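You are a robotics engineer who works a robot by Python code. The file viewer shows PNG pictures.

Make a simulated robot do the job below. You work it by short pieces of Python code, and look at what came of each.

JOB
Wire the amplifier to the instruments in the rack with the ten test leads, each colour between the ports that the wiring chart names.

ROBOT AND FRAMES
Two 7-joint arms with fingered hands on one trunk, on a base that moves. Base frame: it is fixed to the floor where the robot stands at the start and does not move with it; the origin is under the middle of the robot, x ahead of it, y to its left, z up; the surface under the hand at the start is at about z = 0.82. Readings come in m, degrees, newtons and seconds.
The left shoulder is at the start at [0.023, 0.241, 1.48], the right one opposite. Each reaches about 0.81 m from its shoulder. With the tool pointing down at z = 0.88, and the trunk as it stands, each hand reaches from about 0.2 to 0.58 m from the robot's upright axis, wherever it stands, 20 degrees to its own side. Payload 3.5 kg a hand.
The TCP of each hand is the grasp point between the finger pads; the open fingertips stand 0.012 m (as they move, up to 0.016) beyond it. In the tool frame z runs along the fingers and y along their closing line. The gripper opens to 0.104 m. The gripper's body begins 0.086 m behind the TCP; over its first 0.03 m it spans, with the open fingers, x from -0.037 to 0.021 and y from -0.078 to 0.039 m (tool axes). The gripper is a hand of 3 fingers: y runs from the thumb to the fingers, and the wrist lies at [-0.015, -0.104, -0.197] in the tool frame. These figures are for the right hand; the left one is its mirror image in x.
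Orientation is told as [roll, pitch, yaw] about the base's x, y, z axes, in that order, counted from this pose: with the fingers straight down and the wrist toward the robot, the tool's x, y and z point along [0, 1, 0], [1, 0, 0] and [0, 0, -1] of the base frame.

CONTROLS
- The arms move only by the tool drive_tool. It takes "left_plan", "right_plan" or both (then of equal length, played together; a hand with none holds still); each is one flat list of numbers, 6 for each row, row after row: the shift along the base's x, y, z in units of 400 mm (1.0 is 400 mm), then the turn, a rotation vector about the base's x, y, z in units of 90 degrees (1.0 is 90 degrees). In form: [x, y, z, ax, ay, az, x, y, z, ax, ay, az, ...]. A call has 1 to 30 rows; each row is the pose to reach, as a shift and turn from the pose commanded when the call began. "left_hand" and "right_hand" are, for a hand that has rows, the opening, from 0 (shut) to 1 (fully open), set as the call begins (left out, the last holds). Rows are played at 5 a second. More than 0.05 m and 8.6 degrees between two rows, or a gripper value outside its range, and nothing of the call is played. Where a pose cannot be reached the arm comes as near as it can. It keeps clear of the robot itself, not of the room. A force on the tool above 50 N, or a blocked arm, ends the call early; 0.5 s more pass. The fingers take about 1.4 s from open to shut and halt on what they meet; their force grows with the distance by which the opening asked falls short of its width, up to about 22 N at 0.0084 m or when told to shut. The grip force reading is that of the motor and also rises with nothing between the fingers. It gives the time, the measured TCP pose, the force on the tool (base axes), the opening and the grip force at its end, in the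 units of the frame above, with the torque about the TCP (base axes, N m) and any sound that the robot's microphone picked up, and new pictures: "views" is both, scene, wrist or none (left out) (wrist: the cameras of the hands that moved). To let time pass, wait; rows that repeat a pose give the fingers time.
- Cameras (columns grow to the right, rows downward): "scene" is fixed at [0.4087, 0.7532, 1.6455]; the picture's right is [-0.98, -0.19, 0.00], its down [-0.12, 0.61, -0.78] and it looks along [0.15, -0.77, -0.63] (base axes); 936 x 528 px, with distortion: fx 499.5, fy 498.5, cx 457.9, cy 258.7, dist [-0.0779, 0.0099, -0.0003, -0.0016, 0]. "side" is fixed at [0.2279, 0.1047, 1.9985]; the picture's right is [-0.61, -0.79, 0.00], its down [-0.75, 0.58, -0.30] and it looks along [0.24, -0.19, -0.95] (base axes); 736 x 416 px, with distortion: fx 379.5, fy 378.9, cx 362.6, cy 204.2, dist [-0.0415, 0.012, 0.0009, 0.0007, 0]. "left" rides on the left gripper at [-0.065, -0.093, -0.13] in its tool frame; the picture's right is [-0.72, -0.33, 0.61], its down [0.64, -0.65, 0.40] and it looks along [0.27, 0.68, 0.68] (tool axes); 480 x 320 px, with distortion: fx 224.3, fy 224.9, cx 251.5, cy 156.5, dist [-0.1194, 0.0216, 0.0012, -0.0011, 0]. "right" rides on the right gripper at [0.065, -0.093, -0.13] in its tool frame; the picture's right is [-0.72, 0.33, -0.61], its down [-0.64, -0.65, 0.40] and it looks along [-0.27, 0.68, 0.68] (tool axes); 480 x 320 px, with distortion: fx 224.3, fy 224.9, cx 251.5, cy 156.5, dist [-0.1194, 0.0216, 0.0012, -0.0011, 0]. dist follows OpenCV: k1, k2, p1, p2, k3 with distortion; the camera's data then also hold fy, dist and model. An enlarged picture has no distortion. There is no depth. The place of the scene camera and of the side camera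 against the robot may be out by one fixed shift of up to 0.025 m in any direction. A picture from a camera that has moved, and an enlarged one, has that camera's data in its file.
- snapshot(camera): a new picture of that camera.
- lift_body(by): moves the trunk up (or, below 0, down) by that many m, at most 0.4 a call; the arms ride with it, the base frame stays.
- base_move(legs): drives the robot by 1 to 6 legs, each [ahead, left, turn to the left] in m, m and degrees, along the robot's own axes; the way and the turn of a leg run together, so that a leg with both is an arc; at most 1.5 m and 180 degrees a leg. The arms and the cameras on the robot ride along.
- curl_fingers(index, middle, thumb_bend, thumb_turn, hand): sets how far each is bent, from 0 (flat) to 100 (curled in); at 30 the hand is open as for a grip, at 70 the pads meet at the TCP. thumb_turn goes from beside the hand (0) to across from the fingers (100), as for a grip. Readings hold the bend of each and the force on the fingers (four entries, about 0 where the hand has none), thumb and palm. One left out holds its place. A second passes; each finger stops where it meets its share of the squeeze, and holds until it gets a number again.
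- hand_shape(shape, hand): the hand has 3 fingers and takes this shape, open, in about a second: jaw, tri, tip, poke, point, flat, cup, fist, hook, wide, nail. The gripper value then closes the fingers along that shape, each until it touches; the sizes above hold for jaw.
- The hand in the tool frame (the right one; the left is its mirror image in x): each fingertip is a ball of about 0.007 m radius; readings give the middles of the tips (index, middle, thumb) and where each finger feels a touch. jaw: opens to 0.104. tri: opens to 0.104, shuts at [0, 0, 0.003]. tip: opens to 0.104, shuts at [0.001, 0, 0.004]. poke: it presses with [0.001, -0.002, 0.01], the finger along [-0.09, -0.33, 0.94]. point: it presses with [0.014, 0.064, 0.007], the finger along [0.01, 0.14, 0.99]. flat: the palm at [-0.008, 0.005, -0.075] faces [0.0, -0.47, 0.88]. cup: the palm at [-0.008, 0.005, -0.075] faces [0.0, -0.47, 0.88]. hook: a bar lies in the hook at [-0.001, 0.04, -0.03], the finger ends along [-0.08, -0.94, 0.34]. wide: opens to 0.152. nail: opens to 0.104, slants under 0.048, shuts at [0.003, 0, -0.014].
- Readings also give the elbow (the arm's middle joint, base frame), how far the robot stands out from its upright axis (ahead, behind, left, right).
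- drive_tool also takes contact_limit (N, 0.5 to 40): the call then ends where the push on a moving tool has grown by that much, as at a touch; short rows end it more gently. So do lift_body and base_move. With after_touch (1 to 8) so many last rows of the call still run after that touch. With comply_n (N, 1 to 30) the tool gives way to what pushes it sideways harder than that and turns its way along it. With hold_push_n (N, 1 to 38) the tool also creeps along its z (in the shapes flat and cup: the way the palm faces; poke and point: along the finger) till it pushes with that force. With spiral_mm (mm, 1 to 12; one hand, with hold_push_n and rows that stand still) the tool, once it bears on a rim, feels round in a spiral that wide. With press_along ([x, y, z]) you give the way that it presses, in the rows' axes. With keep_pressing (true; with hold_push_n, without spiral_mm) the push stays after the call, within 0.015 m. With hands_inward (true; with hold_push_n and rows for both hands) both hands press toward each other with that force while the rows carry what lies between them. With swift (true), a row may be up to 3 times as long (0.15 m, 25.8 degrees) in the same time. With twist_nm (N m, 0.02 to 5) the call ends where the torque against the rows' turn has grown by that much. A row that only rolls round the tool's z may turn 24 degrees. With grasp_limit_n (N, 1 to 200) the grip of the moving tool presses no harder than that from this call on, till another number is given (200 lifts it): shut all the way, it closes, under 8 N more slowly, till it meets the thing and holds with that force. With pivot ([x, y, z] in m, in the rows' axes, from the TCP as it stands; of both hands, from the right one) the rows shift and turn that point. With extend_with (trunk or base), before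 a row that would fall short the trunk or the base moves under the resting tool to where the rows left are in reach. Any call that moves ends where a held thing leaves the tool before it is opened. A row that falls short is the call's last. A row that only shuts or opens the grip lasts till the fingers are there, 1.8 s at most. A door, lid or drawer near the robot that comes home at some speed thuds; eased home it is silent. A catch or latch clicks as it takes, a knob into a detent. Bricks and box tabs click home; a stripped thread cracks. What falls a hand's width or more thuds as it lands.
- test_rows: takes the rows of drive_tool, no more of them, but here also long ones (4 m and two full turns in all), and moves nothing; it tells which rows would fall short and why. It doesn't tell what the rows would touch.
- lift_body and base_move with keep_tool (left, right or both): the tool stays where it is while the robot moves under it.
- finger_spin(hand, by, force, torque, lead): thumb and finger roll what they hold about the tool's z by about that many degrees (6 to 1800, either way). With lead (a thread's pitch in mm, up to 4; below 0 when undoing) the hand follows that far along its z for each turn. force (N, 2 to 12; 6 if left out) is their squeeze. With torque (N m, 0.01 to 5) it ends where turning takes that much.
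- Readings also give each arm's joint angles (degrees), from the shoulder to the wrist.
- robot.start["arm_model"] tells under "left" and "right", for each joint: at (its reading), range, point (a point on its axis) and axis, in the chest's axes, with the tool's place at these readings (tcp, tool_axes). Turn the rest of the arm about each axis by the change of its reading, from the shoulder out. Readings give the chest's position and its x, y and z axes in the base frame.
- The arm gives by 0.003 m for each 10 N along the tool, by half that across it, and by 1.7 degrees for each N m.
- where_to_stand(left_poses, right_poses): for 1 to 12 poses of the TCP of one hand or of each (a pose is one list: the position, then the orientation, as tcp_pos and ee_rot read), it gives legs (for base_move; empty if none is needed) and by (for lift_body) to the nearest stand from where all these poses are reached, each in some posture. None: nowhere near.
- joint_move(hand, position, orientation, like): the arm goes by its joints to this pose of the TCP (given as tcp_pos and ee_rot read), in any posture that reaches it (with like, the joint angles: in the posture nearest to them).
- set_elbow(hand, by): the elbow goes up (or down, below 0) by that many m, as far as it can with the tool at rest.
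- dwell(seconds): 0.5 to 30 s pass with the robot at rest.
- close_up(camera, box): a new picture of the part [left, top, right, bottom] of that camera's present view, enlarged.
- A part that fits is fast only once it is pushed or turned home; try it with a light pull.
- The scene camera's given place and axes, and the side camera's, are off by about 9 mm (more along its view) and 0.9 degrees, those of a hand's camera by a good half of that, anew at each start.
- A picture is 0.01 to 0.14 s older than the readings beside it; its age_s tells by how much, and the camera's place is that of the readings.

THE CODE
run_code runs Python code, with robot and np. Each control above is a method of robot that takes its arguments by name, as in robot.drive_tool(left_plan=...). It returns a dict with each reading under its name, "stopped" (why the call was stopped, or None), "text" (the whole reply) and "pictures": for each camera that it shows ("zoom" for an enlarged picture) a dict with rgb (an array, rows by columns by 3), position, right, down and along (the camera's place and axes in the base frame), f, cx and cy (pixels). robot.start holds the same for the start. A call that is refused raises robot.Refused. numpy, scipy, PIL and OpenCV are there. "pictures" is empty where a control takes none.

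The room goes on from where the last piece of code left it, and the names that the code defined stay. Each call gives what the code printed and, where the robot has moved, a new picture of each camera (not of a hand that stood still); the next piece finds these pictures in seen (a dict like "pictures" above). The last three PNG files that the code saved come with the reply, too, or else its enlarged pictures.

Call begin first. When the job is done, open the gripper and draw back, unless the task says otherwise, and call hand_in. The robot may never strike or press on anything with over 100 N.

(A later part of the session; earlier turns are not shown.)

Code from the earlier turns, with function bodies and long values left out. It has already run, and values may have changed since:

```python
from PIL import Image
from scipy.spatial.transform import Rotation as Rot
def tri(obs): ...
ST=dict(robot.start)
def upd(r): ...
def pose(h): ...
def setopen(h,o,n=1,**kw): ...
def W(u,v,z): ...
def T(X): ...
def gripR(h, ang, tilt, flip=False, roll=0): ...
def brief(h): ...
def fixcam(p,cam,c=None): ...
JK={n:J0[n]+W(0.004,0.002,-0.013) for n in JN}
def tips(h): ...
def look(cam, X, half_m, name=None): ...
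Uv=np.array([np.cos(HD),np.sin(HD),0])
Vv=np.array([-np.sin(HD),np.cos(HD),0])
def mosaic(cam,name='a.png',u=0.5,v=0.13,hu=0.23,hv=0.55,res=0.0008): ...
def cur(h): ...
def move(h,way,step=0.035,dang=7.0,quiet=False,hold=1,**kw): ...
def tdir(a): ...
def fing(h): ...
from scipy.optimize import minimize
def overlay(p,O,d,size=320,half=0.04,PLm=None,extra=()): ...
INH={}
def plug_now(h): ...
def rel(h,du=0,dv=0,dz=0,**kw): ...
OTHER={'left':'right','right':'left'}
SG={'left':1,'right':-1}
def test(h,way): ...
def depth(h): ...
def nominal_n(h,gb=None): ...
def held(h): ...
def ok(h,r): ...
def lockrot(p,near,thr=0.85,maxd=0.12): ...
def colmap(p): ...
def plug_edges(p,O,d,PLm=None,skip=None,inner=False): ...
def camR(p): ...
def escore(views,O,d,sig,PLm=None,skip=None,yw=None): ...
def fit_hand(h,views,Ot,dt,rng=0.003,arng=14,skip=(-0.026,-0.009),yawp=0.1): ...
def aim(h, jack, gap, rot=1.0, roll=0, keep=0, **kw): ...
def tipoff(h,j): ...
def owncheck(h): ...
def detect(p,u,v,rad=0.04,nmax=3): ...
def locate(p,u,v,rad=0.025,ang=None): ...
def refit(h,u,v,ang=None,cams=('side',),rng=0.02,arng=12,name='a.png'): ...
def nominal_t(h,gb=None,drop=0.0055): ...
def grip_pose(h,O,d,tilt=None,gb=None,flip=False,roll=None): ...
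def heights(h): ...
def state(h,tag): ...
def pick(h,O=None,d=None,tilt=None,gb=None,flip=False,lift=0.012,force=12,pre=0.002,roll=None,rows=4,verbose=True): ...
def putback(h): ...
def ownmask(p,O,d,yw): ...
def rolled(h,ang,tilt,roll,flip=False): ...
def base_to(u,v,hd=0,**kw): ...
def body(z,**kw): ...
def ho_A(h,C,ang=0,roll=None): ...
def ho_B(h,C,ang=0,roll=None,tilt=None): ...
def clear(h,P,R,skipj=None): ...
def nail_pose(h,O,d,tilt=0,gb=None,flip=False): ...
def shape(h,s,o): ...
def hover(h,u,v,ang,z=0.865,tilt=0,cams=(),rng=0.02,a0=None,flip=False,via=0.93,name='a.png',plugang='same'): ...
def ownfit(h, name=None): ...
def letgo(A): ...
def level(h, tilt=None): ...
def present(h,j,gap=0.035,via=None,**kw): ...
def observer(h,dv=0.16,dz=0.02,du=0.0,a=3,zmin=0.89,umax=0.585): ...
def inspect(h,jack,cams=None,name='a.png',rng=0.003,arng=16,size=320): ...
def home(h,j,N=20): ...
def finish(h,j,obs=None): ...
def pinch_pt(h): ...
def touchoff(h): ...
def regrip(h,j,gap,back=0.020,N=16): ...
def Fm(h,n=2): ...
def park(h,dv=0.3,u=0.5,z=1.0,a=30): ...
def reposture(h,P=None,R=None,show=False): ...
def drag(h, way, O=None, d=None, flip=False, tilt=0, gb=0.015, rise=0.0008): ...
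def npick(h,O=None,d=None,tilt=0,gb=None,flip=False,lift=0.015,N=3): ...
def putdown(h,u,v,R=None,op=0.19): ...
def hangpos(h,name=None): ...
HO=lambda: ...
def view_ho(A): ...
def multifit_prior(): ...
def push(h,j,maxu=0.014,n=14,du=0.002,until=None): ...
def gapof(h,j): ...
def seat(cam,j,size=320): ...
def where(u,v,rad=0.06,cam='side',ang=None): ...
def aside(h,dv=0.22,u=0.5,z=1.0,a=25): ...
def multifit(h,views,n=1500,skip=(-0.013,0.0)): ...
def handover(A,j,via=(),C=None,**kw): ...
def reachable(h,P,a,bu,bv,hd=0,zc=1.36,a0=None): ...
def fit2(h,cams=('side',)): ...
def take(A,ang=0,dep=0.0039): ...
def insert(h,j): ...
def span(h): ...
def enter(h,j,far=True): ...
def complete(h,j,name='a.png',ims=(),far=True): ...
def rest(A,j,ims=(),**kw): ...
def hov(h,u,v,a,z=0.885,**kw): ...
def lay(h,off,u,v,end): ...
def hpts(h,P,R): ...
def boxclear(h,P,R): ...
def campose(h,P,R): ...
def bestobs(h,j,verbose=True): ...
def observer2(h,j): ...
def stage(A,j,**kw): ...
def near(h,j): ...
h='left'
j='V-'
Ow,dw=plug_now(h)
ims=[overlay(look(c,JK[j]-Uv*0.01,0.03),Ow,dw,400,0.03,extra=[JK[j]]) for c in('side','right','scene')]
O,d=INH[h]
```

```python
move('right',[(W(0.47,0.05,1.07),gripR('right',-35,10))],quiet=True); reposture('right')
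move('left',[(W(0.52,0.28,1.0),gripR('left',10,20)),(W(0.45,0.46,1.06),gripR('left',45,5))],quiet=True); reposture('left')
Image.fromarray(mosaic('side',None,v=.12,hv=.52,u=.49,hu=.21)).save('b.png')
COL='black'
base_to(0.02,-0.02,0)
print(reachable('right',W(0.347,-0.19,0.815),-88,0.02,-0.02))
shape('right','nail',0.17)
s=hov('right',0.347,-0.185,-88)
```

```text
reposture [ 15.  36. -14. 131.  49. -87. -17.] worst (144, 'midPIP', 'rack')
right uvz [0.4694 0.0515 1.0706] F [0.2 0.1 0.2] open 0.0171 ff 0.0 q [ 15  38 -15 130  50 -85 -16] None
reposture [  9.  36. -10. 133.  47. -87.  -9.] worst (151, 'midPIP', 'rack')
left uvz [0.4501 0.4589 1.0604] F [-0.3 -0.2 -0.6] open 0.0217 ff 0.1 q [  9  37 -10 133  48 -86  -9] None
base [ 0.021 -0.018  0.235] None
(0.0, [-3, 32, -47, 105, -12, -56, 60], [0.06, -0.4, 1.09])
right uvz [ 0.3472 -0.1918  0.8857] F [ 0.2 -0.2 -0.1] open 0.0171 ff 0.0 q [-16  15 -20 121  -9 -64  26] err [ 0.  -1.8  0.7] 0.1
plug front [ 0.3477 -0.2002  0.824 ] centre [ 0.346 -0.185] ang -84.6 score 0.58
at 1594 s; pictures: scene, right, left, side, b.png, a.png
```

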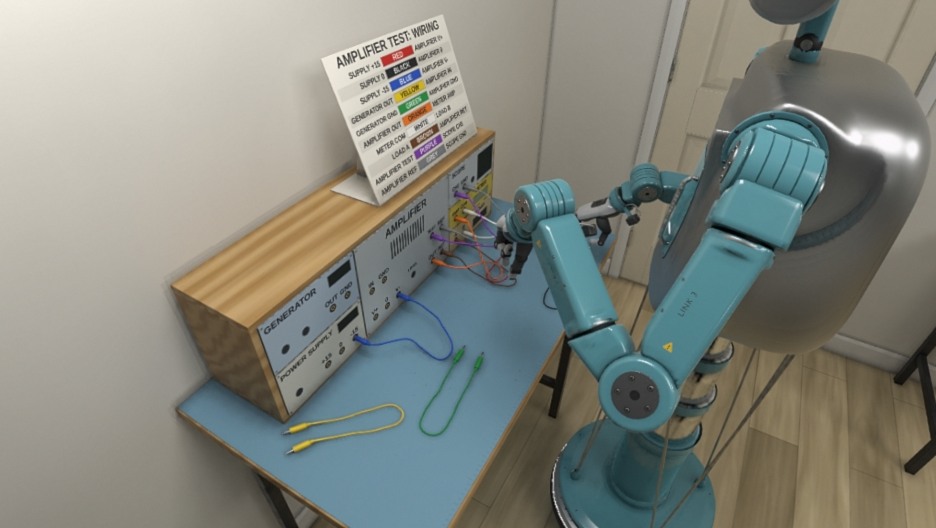

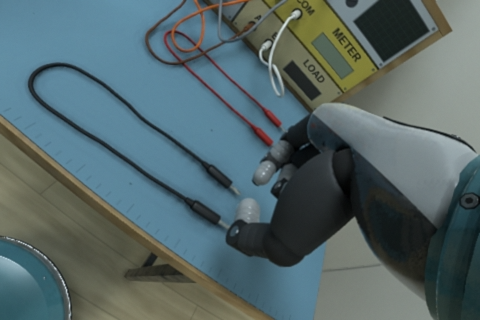

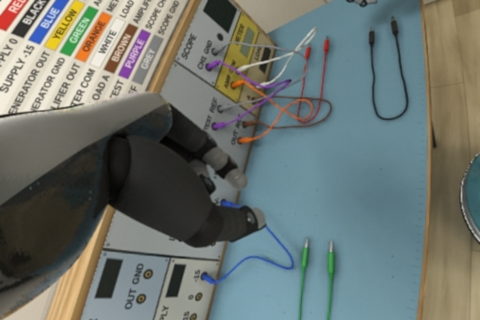

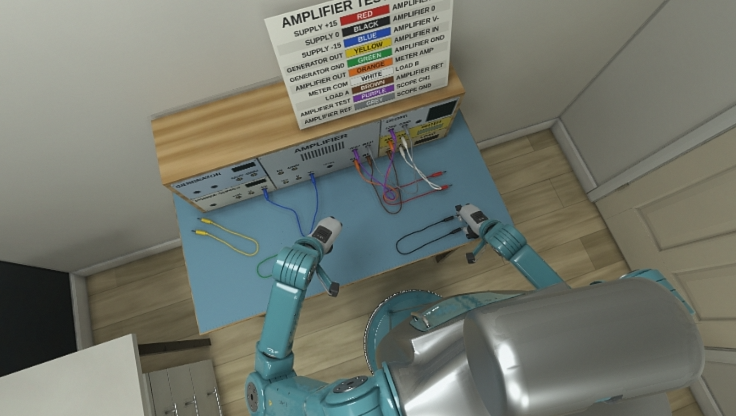

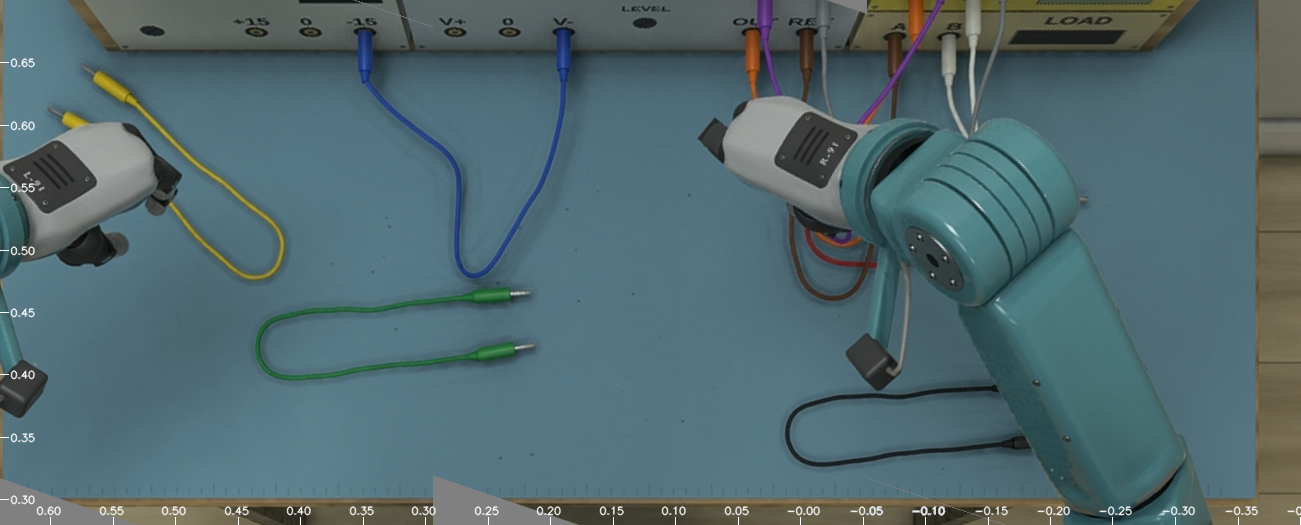

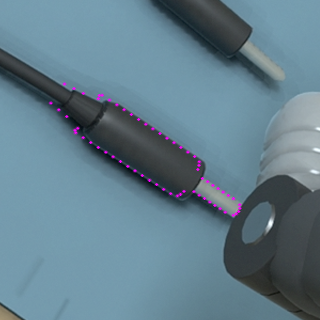

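```python
h='right'
if npick(h,gb=0.0048):
    ownfit(h,'a.png')
    ok(h,move(h,[(W(0.355,-0.19,0.88),None),(W(0.39,-0.17,0.97),gripR(h,-70,0)),(W(0.42,-0.13,1.06),gripR(h,-35,0))],step=0.016,dang=5))
    body(1.57); fing(h)
    ok(h,move(h,[(W(0.40,-0.10,1.29),gripR(h,0,0))],step=0.012,dang=4,hold=3))
```

```text
picked z 0.8256 Fz 0.5 tips above table [20.5 22.3] depth 0.0 open 0.0042 ff 22.3 18.6 22.1 touch [0.0026, 0.0045, -0.0114] [0.0026, -0.0063, -0.013]
own fit: pinch 7.9 mm behind front, height -6.6, pitch 4.8, score 0.54
right uvz [ 0.4212 -0.1309  1.0591] F [-0.2 -0.1 -0.3] open 0.0039 ff 22.3 q [ 24  24 -24 121  46 -90 -10] err [ 1.2 -0.9 -0.9] 0.1
chest [ 0.022 -0.019  1.569] None
  open 0.0038 ff 21.6 [19.2, 0.0, 0.0, 0.0, 19.4, 0.0] tips [[0.0045, 0.0082, -0.0144], [-0.0093, -0.0028, -0.0591], [0.0038, -0.011, -0.0156]] touch [[0.0025, 0.0031, -0.0101], None, [0.0028, -0.0063, -0.0115]]
right uvz [ 0.4009 -0.1033  1.291 ] F [ 0.1  0.6 -0.6] open 0.0039 ff 22.3 q [ 40  30 -40 109  75 -87 -34] err [ 0.9 -3.3  1. ] 0.1
at 1615 s; pictures: scene, right, left, side, a.png
```

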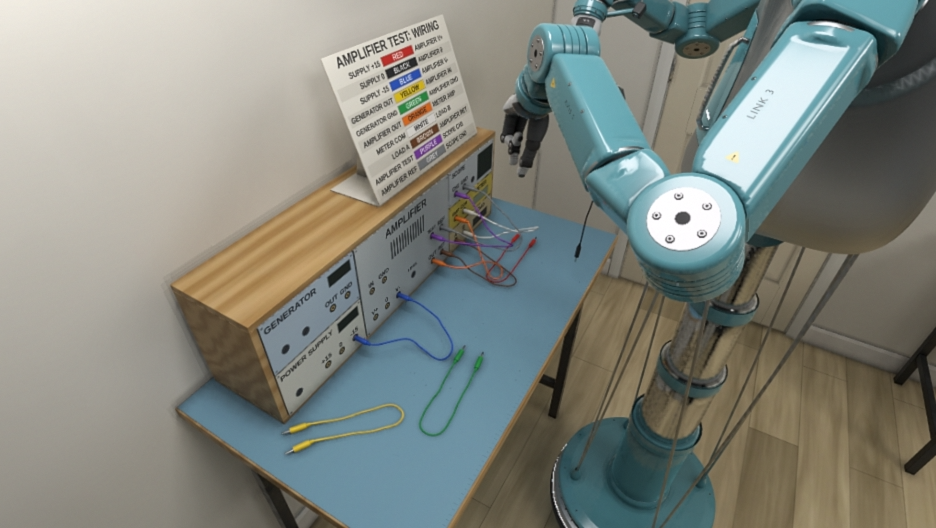

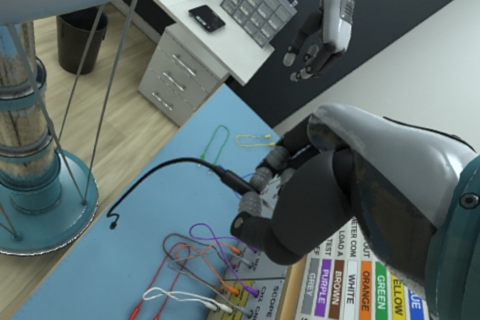

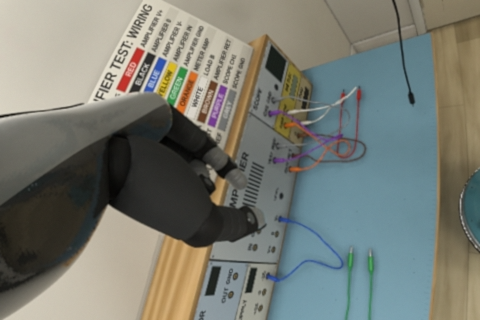

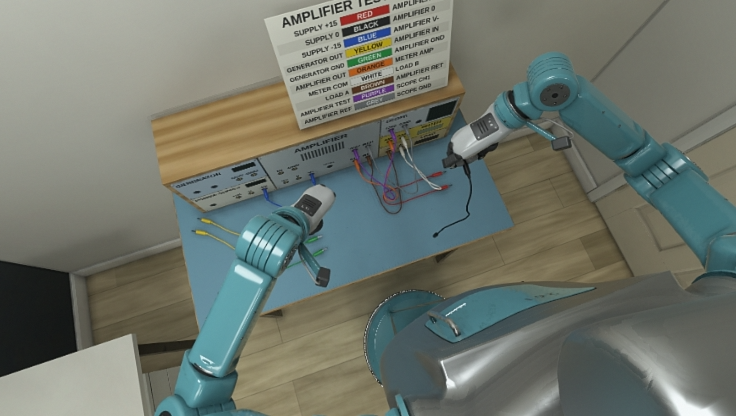

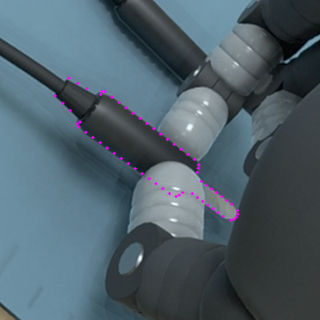

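```python
X=tri([(fixcam(seen['left'],'left'),(413,106)),(fixcam(seen['side'],'side'),(432,237)),(fixcam(seen['scene'],'scene'),(576,261))]); off=T(X[0]-pose('right')[0]); print(T(X[0]),X[1],off)
base_to(0.082,0.28,0); print(brief('right'),held('right'),ST['stands out'])
lay('right',off,0.48,0.10,(0.52,0.28,1.10))
body(1.36,keep_tool='right')
base_to(0.082,0.34,0,keep_tool='right'); reposture('left',W(0.46,0.56,1.04),gripR('left',25,10))
A='right'
ok(A,move(A,[ho_A(A,HO())],step=0.015,dang=5,hold=2))
ims,sc=view_ho(A); Image.fromarray(np.hstack(ims)).save('a.png'); fing(A)
```

```text
[ 0.3385 -0.0875  0.9027] [0.0017938381755757669, 0.0019696579746502027, 0.0014516988472206777] [-0.0624  0.0158 -0.3883]
base [0.081 0.289 0.535] None
right uvz [0.4597 0.2061 1.2906] F [0.1 0.5 0.2] open 0.0039 ff 21.6 q [ 40  30 -40 109  75 -87 -34] True [0.443, 0.24, 0.543, 0.447]
clear (171, 'midPIP', 'chart') (143, 'idxtip', 'rack')
right uvz [0.5192 0.2785 1.1017] F [ 0.3 -0.5 -0.2] open 0.0038 ff 22.0 q [ 38   9 -48  63  64 -66 -62] err [-0.8 -1.5  1.7] 0.0
chest [0.093 0.289 1.362] None
base [0.078 0.342 0.635] None
reposture [ 11.  42. -13. 125.  59. -78. -32.] worst (156, 'midPIP', 'rack')
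left uvz [0.4589 0.5597 1.0408] F [ 0.5 -0.6  1.3] open 0.0217 ff 0.1 q [ 11  41 -13 125  59 -79 -33] None
right uvz [0.5139 0.3472 0.9495] F [ 0.2 -0.2  0.2] open 0.0036 ff 22.3 q [ 28  10 -28  66  93 -69 -88] err [ 0.9 -0.3 -2.7] 0.3
held: pinch 5.8 behind front, height -6.5, side -0.8, pitch 8 yaw -1 [0.43, 0.29, 0.4]
  open 0.0036 ff 22.3 [19.7, 0.0, 0.0, 0.0, 19.6, 0.0] tips [[0.0048, 0.0073, -0.0137], [-0.0093, -0.0028, -0.0591], [0.0025, -0.0116, -0.0151]] touch [[-0.0005, 0.002, -0.0107], None, [0.0025, -0.0069, -0.0127]]
at 1643 s; pictures: scene, right, left, side, a.png
```

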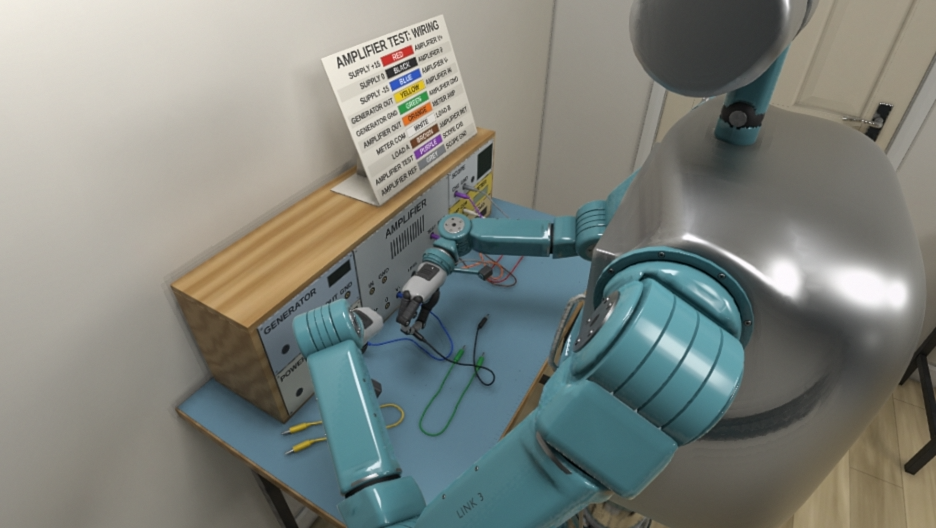

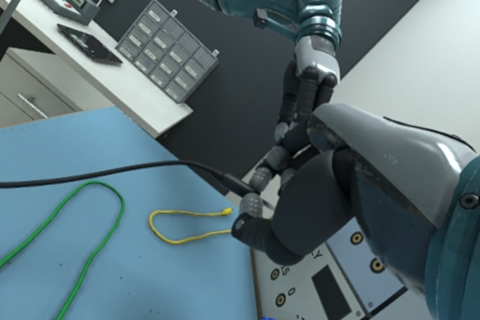

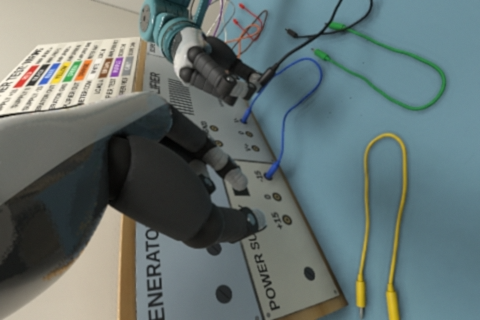

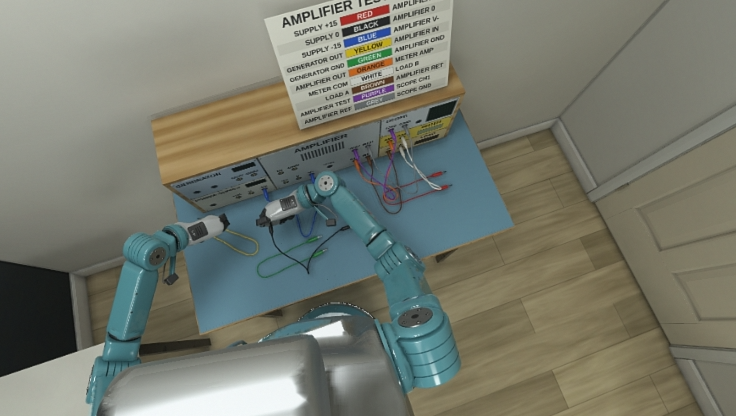

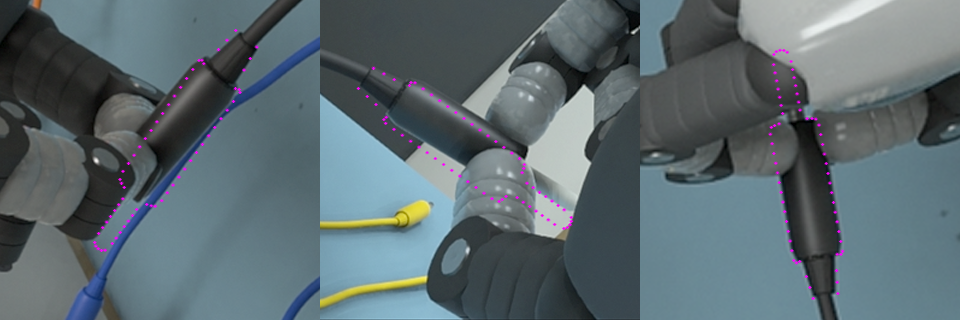

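```python
def view_ho(A,du=0.02,dv=0.13,dz=0.05,a=5):
    B=OTHER[A]; shape(B,'tip',0.21); X=T(plug_now(A)[0])
    r=move(B,[(W(X[0]+du,X[1]+SG[B]*dv,X[2]+dz),gripR(B,SG[B]*a,25))],quiet=True,hold=2)
    Ow,dw=plug_now(A); vs=[look(c,Ow-dw*0.015,0.04) for c in(B,A,'side')]; sc=multifit(A,vs)
    return [overlay(p,*plug_now(A),320,0.035) for p in vs],sc
ims,sc=view_ho('right',du=0.05,dz=0.04); Image.fromarray(np.hstack(ims)).save('a.png')
```

```text
held: pinch 5.0 behind front, height -5.4, side 1.2, pitch 13 yaw 4 [0.37, 0.41, 0.33]
at 1644 s; pictures: scene, left, side, a.png
```

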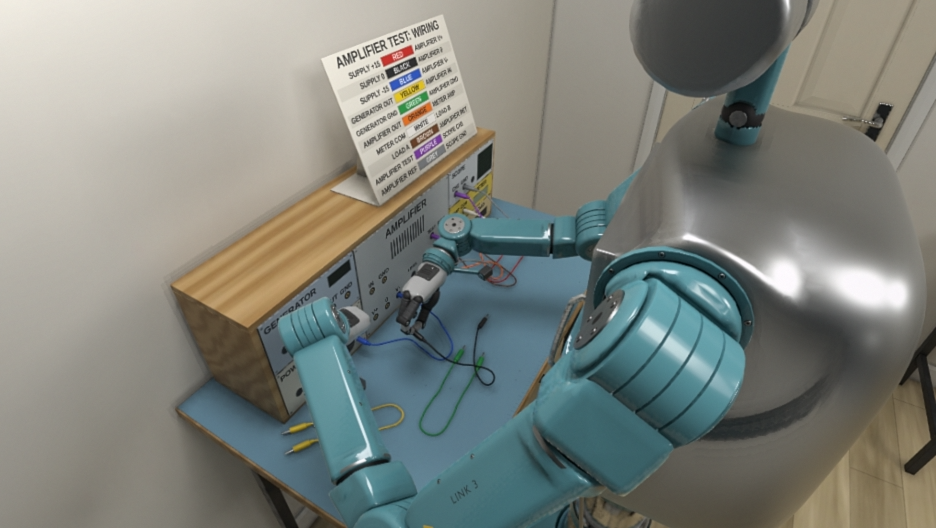

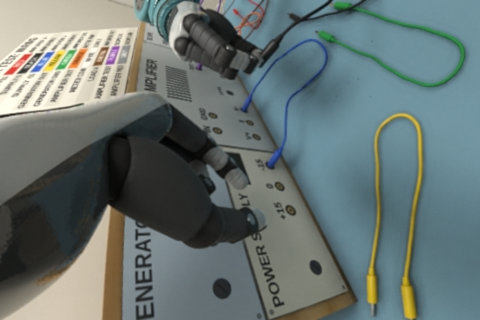

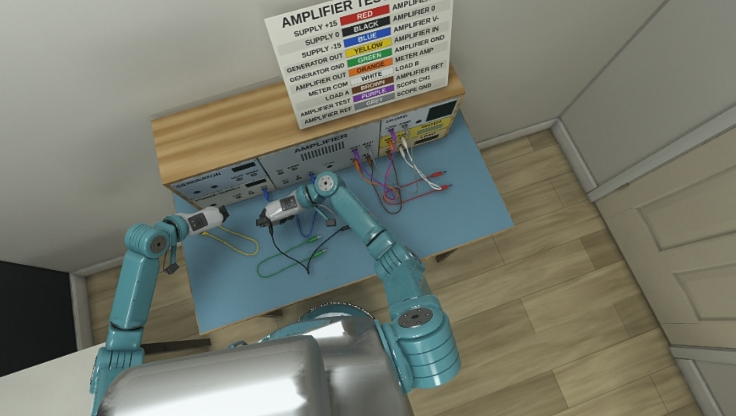

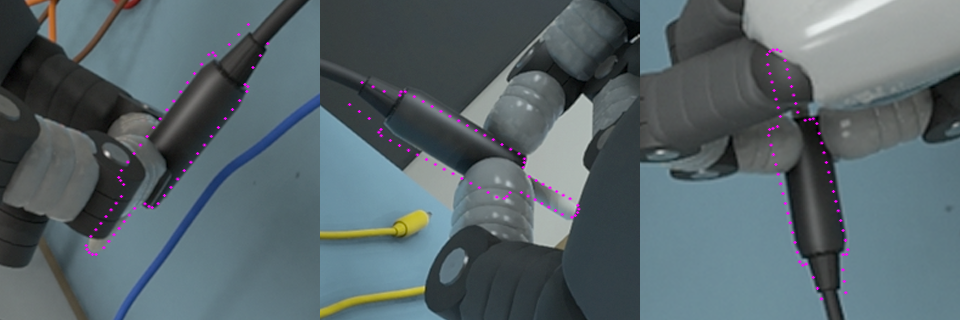

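```python
O,d=INH['right']; INH['right']=(O+d*0.0012,d)
print(rest('right','S0',ims)); print(brief('left'))
```

```text
B shut open 0.0047 ff 16.9 touch [-0.0017, 0.0054, 0.0035] [-0.0019, -0.0051, 0.0024] A holds True
Traceback (most recent call last):
  File "code151", line 2, in <module>
    print(rest('right','S0',ims)); print(brief('left'))
          ~~~~^^^^^^^^^^^^^^^^^^
  File "code116", line 9, in rest
    B=OTHER[A]; take(A); im2,sc=stage(A,j,**kw); ims=[i[40:280,40:280] for i in list(ims)+im2]; Image.fromarray(np.hstack(ims)).save('a.png')
                ~~~~^^^
SystemExit: poor take
at 1651 s; pictures: scene, right, left, side
```

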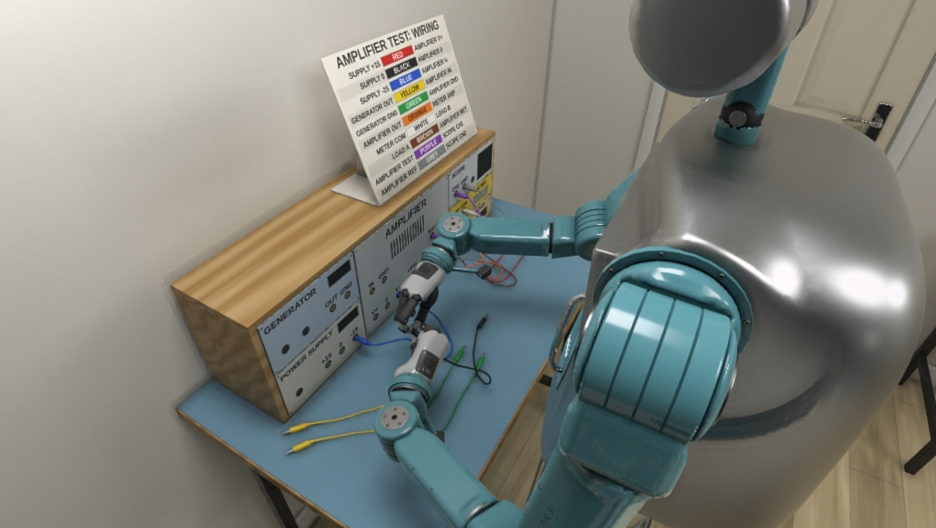

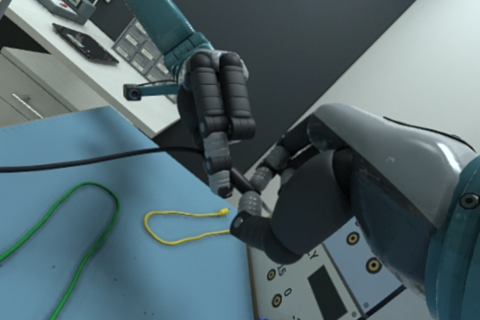

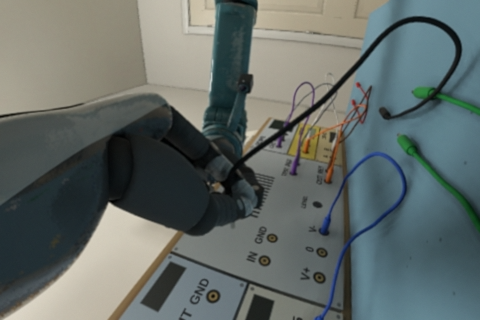

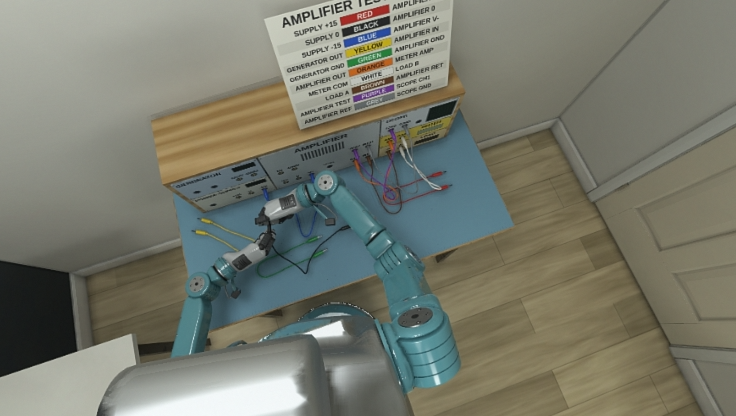

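```python
fing('left'); fing('right'); print(brief('left')); print(brief('right'))
upd(robot.dwell(seconds=0.6)); fing('left')
Ow,dw=plug_now('right')
Image.fromarray(np.hstack([overlay(look(c,Ow-dw*0.02,0.04),Ow,dw,400,0.035) for c in('right','left','side')])).save('a.png')
```

```text
open 0.0047 ff 16.9 [0.0, 0.0, 0.0, 0.0, 0.0, 0.0] tips [[-0.0019, 0.0028, 0.0007], [0.0081, -0.003, -0.0568], [0.0045, -0.0037, 0.0009]] touch [[-0.0017, 0.0054, 0.0035], None, [-0.0019, -0.0051, 0.0024]]
  open 0.0042 ff 21.6 [23.7, 0.0, 0.0, 0.1, 21.4, 0.0] tips [[0.0036, 0.0079, -0.0135], [-0.0093, -0.0028, -0.0591], [0.0035, -0.0108, -0.0158]] touch [[0.0056, 0.0036, -0.0091], None, [0.0018, -0.0064, -0.0119]]
left uvz [0.4917 0.3436 0.9526] F [-4.  -2.2 -0.4] open 0.0047 ff 16.9 q [   2   13  -24   86  109  -44 -139]
right uvz [0.5167 0.3471 0.9543] F [4.4 3.6 6. ] open 0.0042 ff 21.6 q [ 28  10 -28  66  93 -68 -88]
  open 0.0 ff 16.9 [0.0, 0.0, 0.1, 0.1, 0.0, 0.1] tips [[-0.0016, 0.0019, 0.0035], [0.0081, -0.003, -0.0568], [0.0011, -0.003, 0.0017]] touch [[-0.0017, 0.0054, 0.0035], None, [-0.0019, -0.0051, 0.0024]]
at 1653 s; pictures: scene, side, a.png
```

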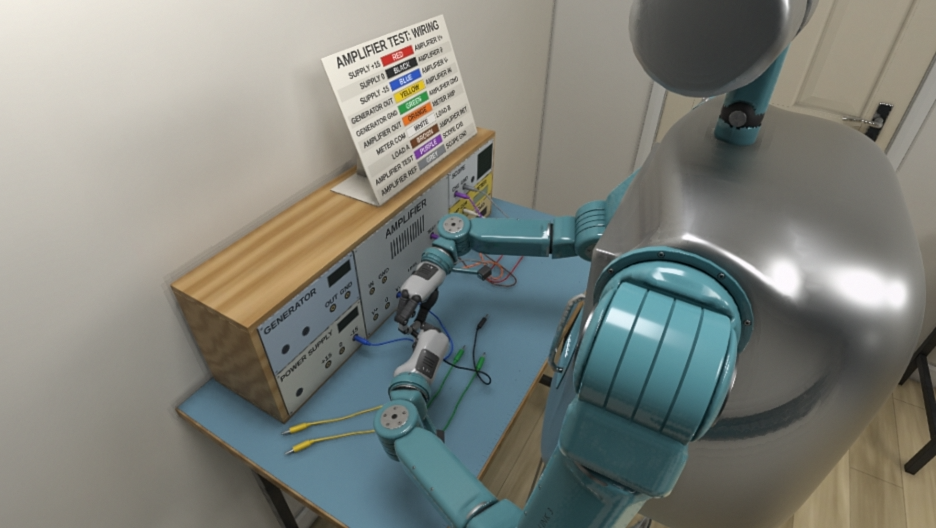

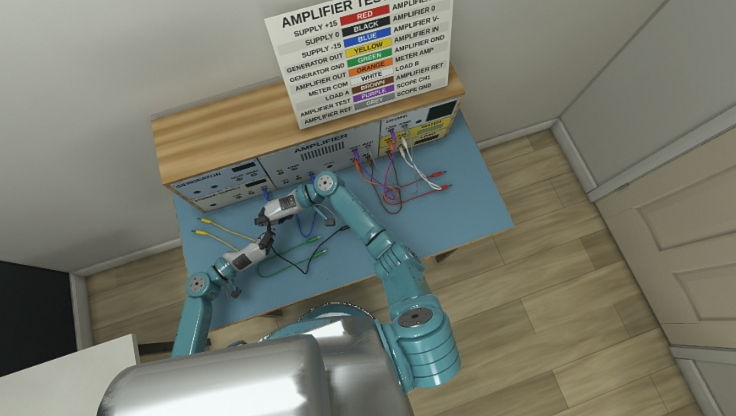

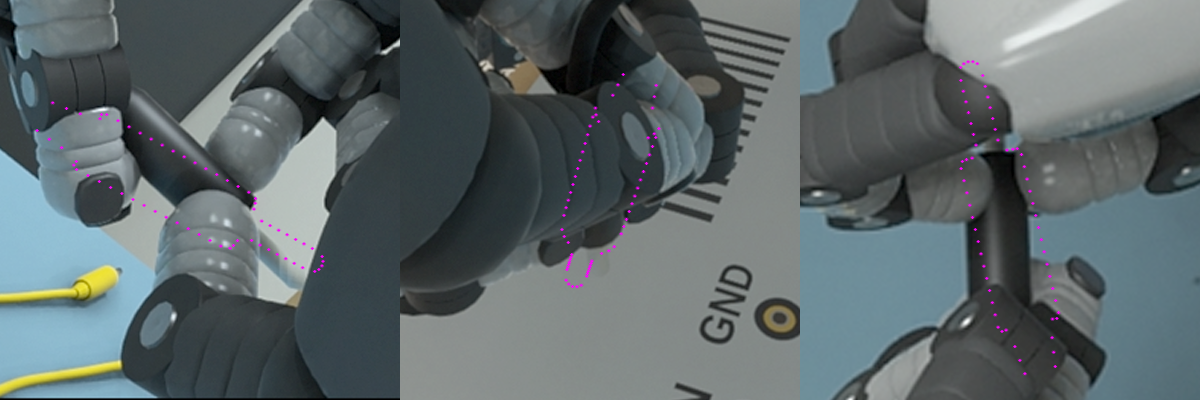

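```python
setopen('left',0.24,n=3); P,R=cur('left')
move('left',[(P-R[:,2]*0.03,None)],step=0.005,contact_limit=3,quiet=True)
move('left',[(P-R[:,2]*0.06+Vv*0.05,None)],quiet=True)
fing('right')
ims,sc=view_ho('right',du=0.05,dz=0.04); Image.fromarray(np.hstack(ims)).save('a.png')
```

```text
open 0.0035 ff 22.0 [20.7, 0.1, 0.1, 0.0, 23.5, 0.0] tips [[0.0036, 0.0079, -0.0135], [-0.0093, -0.0028, -0.0591], [0.0031, -0.0107, -0.015]] touch [[0.001, 0.0029, -0.0099], None, [0.0012, -0.0065, -0.0124]]
held: pinch 5.7 behind front, height -4.6, side -0.8, pitch 7 yaw -5 [0.37, 0.39, 0.39]
at 1661 s; pictures: scene, left, side, a.png
```

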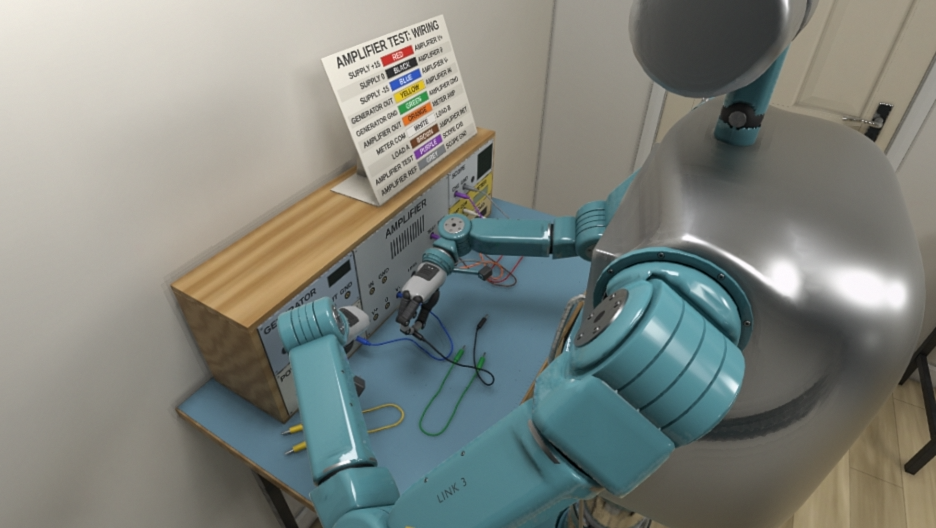

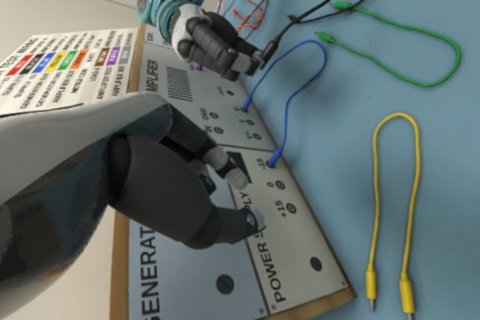

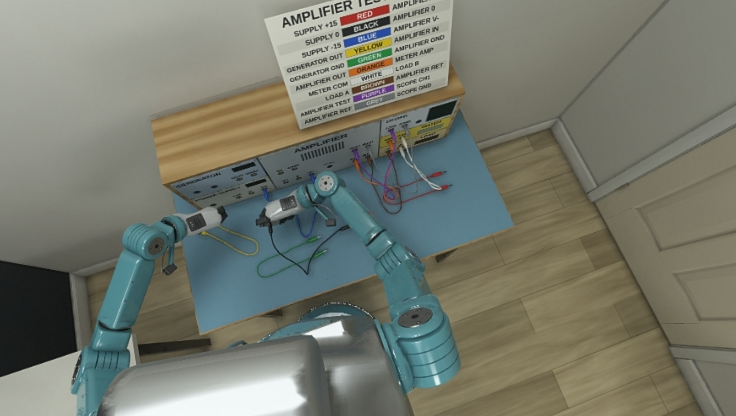

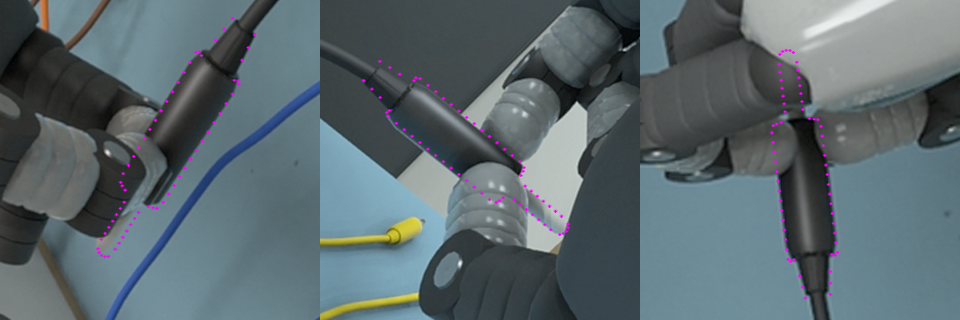

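```python
def take(A,ang=0,dep=0.0041):
    B=OTHER[A]; Ow,dw=plug_now(A); t=np.array(ST[A+'_fingertips']); gb=(INH[A][0]-(t[0]+t[2])/2)@INH[A][1]; g=min(0.0235,max(0.0210,gb+0.0155))
    PB,RBm=ho_B(B,Ow-dw*g,ang); M=Rot.from_rotvec(np.cross(tdir(ang),dw)).as_matrix(); RBm=M@RBm; PB=Ow-dw*g-RBm@np.array([0,0,dep])
    out=Vv*SG[B]; way=[(PB-RBm[:,2]*0.06+out*0.04,RBm),(PB-RBm[:,2]*0.028,None)]; t=test(B,way+[(PB,None)])
    if not t.startswith('every row'): raise SystemExit(t)
    r=move(B,way,quiet=True,hold=2,step=0.025)
    e=PB-RBm[:,2]*0.028-pose(B)[0]
    if np.linalg.norm(e)>0.006: raise SystemExit('B short')
    r=move(B,[(PB+e*0.6,None)],step=0.004,contact_limit=2.5,hold=2,quiet=True)
    e=PB-pose(B)[0]
    if np.linalg.norm(e)>0.001 and not r['stopped']: move(B,[(cur(B)[0]+e*0.7,None)],quiet=True,hold=2,contact_limit=2.5); e=PB-pose(B)[0]
    if np.linalg.norm(e)>0.003: raise SystemExit('B not there %s'%e)
    for k in range(3):
        ST.pop(B+'_touch',None); setopen(B,0.0,n=7,grasp_limit_n=5); tt=ST.get(B+'_touch') or [None]*3
        print('B soft',ST[B+'_opening'],ST[B+'_finger forces'][0],ST[B+'_finger forces'][4],'touch',tt[0],tt[2],'A holds',held(A))
        if span(B)<0.008: raise SystemExit('poor take')
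        mz=(tt[0][2]+tt[2][2])/2
        if 0.0029<=mz<=0.0050: break
        if k==2 or not held(A): raise SystemExit('pinch depth off')
        setopen(B,0.19,n=3); dz=float(np.clip((mz-0.0039)*0.9,-0.0025,0.0025))
        move(B,[(cur(B)[0]+RBm[:,2]*dz,None)],quiet=True,hold=2,step=0.002)
    ST.pop(B+'_touch',None); setopen(B,0.0,n=4,grasp_limit_n=17); tt=ST.get(B+'_touch') or [None]*3
    print('B firm',ST[B+'_opening'],ST[B+'_finger forces'][0],ST[B+'_finger forces'][4],'touch',tt[0],tt[2])
    if not held(B) or span(B)<0.008 or (tt[0][2]+tt[2][2])/2<0.0022: raise SystemExit('poor firm take')
    P,R=pose(B); INH[B]=(R.T@(Ow-P),R.T@dw)
print(rest('right','S0',ims)); print(brief('left'))
```

```text
B soft 0.0033 3.8 2.9 touch [-0.0014, 0.0022, 0.0054] [-0.0008, -0.0034, 0.0067] A holds True
Traceback (most recent call last):
  File "code154", line 26, in <module>
    print(rest('right','S0',ims)); print(brief('left'))
          ~~~~^^^^^^^^^^^^^^^^^^
  File "code116", line 9, in rest
    B=OTHER[A]; take(A); im2,sc=stage(A,j,**kw); ims=[i[40:280,40:280] for i in list(ims)+im2]; Image.fromarray(np.hstack(ims)).save('a.png')
                ~~~~^^^
  File "code154", line 16, in take
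    if span(B)<0.008: raise SystemExit('poor take')
                      ^^^^^^^^^^^^^^^^^^^^^^^^^^^^^
SystemExit: poor take
at 1669 s; pictures: scene, left, side
```

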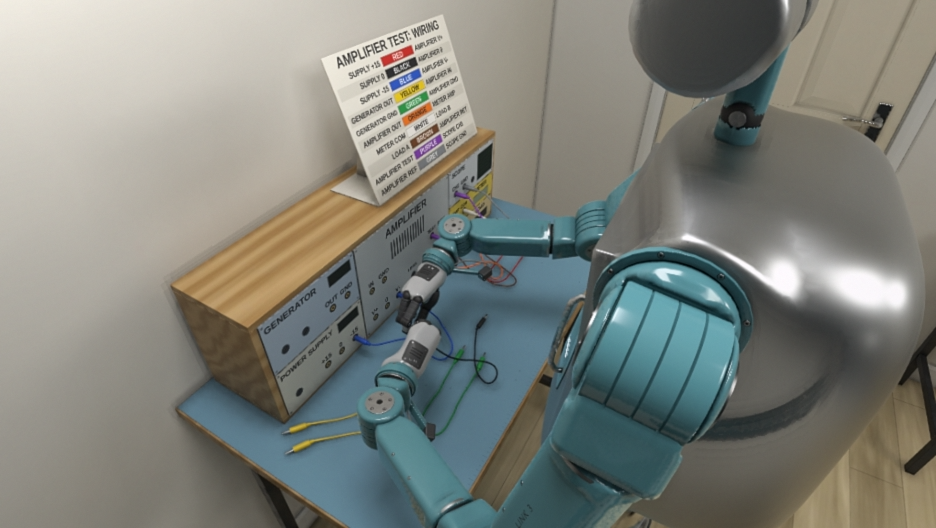

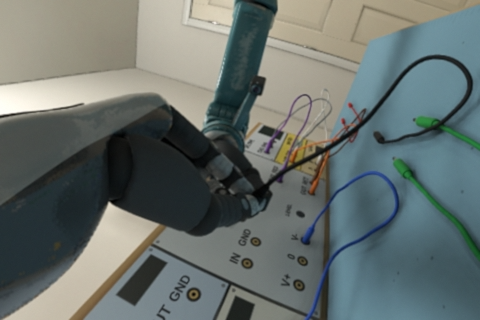

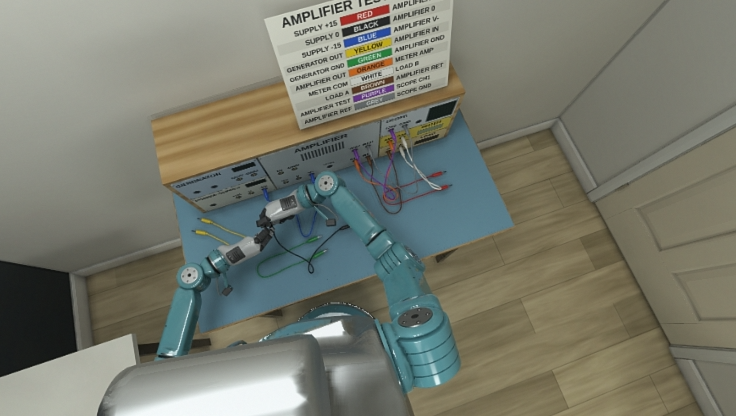

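```python
fing('left'); fing('right'); print(brief('left')); print(brief('right'))
Ow,dw=plug_now('right'); P,R=pose('left'); print('axis in B',(R.T@(Ow-dw*0.0212-P)).round(4))
vs=[look(c,Ow-dw*0.02,0.04) for c in('right','left','side','scene')]
Image.fromarray(np.hstack([overlay(p,Ow,dw,360,0.03,extra=list(tips('left')[[0,2]])) for p in vs])).save('a.png')
```

```text
open 0.0033 ff 5.2 [3.8, 0.0, 0.1, 0.0, 2.9, 0.1] tips [[-0.0024, 0.0068, 0.0039], [0.0075, -0.0029, -0.0567], [0.0005, -0.0074, 0.0019]] touch [[-0.0014, 0.0022, 0.0054], None, [-0.0008, -0.0034, 0.0067]]
  open 0.0028 ff 21.9 [15.3, 0.0, 0.0, 0.0, 19.0, 0.0] tips [[0.005, 0.0059, -0.015], [-0.0093, -0.0028, -0.0591], [0.0007, -0.0108, -0.0149]] touch [[0.0027, 0.0017, -0.0118], None, [0.0029, -0.0068, -0.0107]]
left uvz [0.4917 0.3451 0.9589] F [-1.2  1.8  1.8] open 0.0033 ff 5.2 q [   8   17  -28   88  105  -45 -121]
right uvz [0.5135 0.3476 0.9499] F [ 1.1 -1.6 -2.8] open 0.0028 ff 21.9 q [ 28  10 -28  66  93 -69 -88]
axis in B [ 0.0004 -0.0004  0.0052]
at 1669 s; pictures: a.png
```

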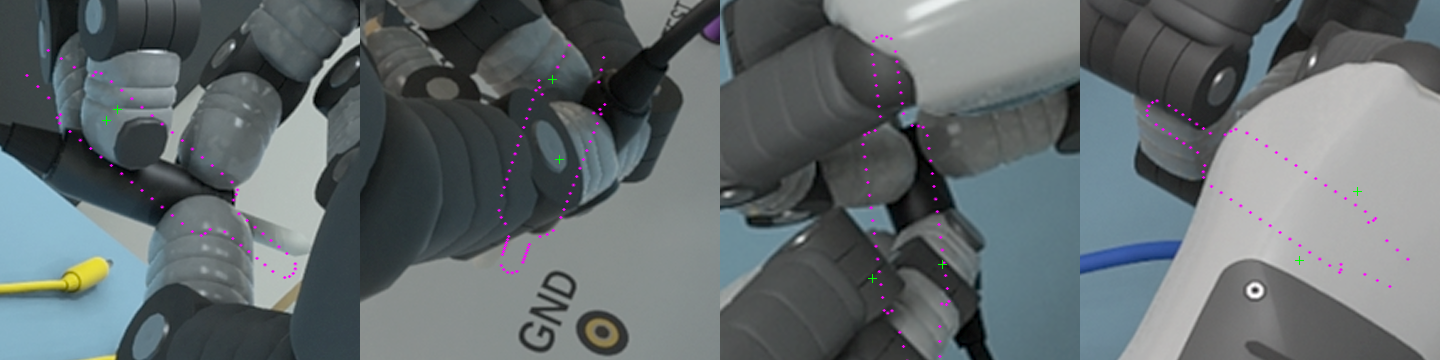

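```python
setopen('left',0.22,n=3); P,R=cur('left'); fing('right')
Ow,dw=plug_now('right'); vs=[look(c,Ow-dw*0.02,0.04) for c in('right','left','side')]
Image.fromarray(np.hstack([overlay(p,Ow,dw,440,0.03,extra=list(tips('left')[[0,2]])) for p in vs])).save('b.png')
```

```text
open 0.0032 ff 22.3 [17.8, 0.1, 0.0, 0.0, 18.2, 0.0] tips [[0.0044, 0.0062, -0.0148], [-0.0093, -0.0028, -0.0591], [0.0027, -0.011, -0.0144]] touch [[0.0023, 0.0017, -0.0126], None, [0.0014, -0.0055, -0.0114]]
at 1671 s; pictures: scene, left, side, b.png
```

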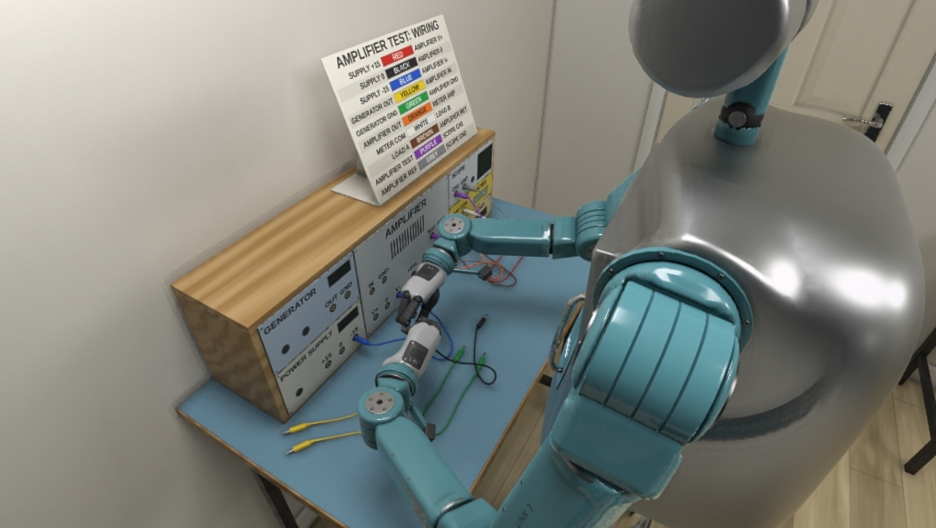

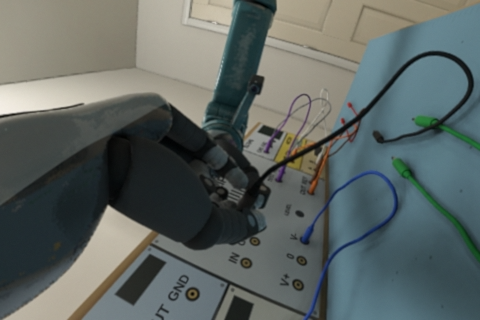

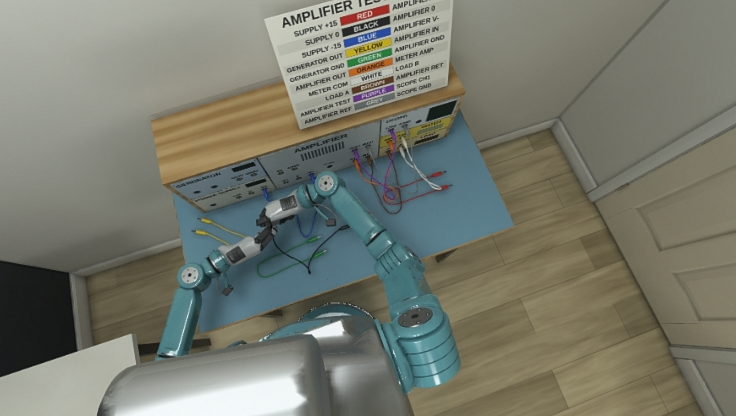

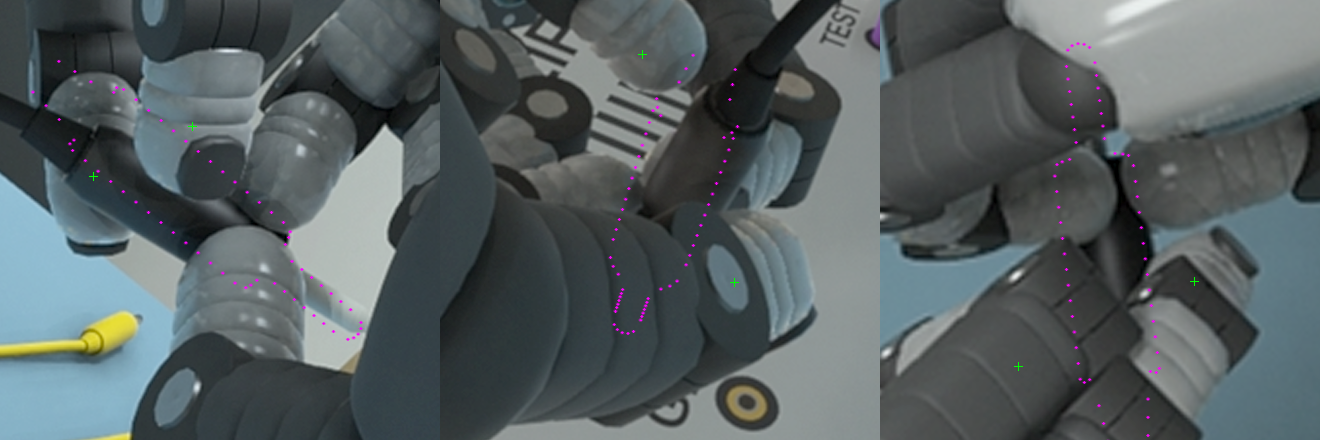

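```python
def refit_here(A,n=2500):
    B=OTHER[A]; Ow,dw=plug_now(A); vs=[look(c,Ow-dw*0.02,0.04) for c in(B,A)]
    P,R=pose(A); O,d=INH[A]; t=np.array(ST[A+'_fingertips']); m=(t[0]+t[2])/2; gb=(O-m)@d; piv=O-d*gb
    e1=np.array([0,1.,0]); e2=np.array([0,0,-1.])
    def od(x):
        dd=d+e2*np.tan(np.radians(x[3]*2))+e1*np.tan(np.radians(x[4]*2)); dd/=np.linalg.norm(dd); return piv+(e2*x[1]+e1*x[2])*1e-3+dd*(gb+x[0]*1e-3),dd
    def cost(x,sig): O,dd=od(x); return -escore(vs,P+R@O,R@dd,sig,skip=(-0.013,0.0))+1e-3*(0.6*x[0]**2+1.0*x[1]**2+1.5*x[2]**2)
    rs=np.random.RandomState(1); c=[np.zeros(5)]+list(rs.randn(n,5)*[1.2,1.2,0.8,4.5,4.5]); c=sorted(c,key=lambda x:cost(x,0.001))[:6]; best=None
    for x in c:
        for sig in(0.0008,0.0004):
            s=minimize(cost,x,args=(sig,),method='Nelder-Mead',options=dict(initial_simplex=np.vstack([x,x+np.eye(5)*sig*1e3]),xatol=0.05,fatol=5e-4,maxfev=200)); x=s.x
        if best is None or s.fun<best.fun: best=s
    O,dd=od(best.x); Ow,dw=P+R@O,R@dd; PB,RBm=pose(B); o=RBm.T@(Ow-PB); db=RBm.T@dw
    c0=np.array([0,0,0.0036]); s=(c0-o)@db; e=o+db*s-c0; ez=np.cross(db,[0,1,0]); ez*=np.sign(ez[2])/np.linalg.norm(ez)
    print('x',best.x.round(1),[round(escore([p],Ow,dw,0.0004,skip=(-0.013,0.)),2) for p in vs],'pinch %.1f behind front, depth err %.1f, side err %.1f'%(-s*1e3,e@ez*1e3,e[1]*1e3),'d in B',db.round(2))
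    return (O,dd),[overlay(p,Ow,dw,440,0.03,extra=list(tips(B)[[0,2]])) for p in vs]
fitA,ims=refit_here('right'); Image.fromarray(np.hstack(ims)).save('b.png')
```

```text
x [-0.   0.2 -1.4  3.2  2.2] [np.float64(0.28), np.float64(0.37)] pinch 22.0 behind front, depth err 3.1, side err -1.0 d in B [0.87 0.09 0.48]
at 1671 s; pictures: b.png
```

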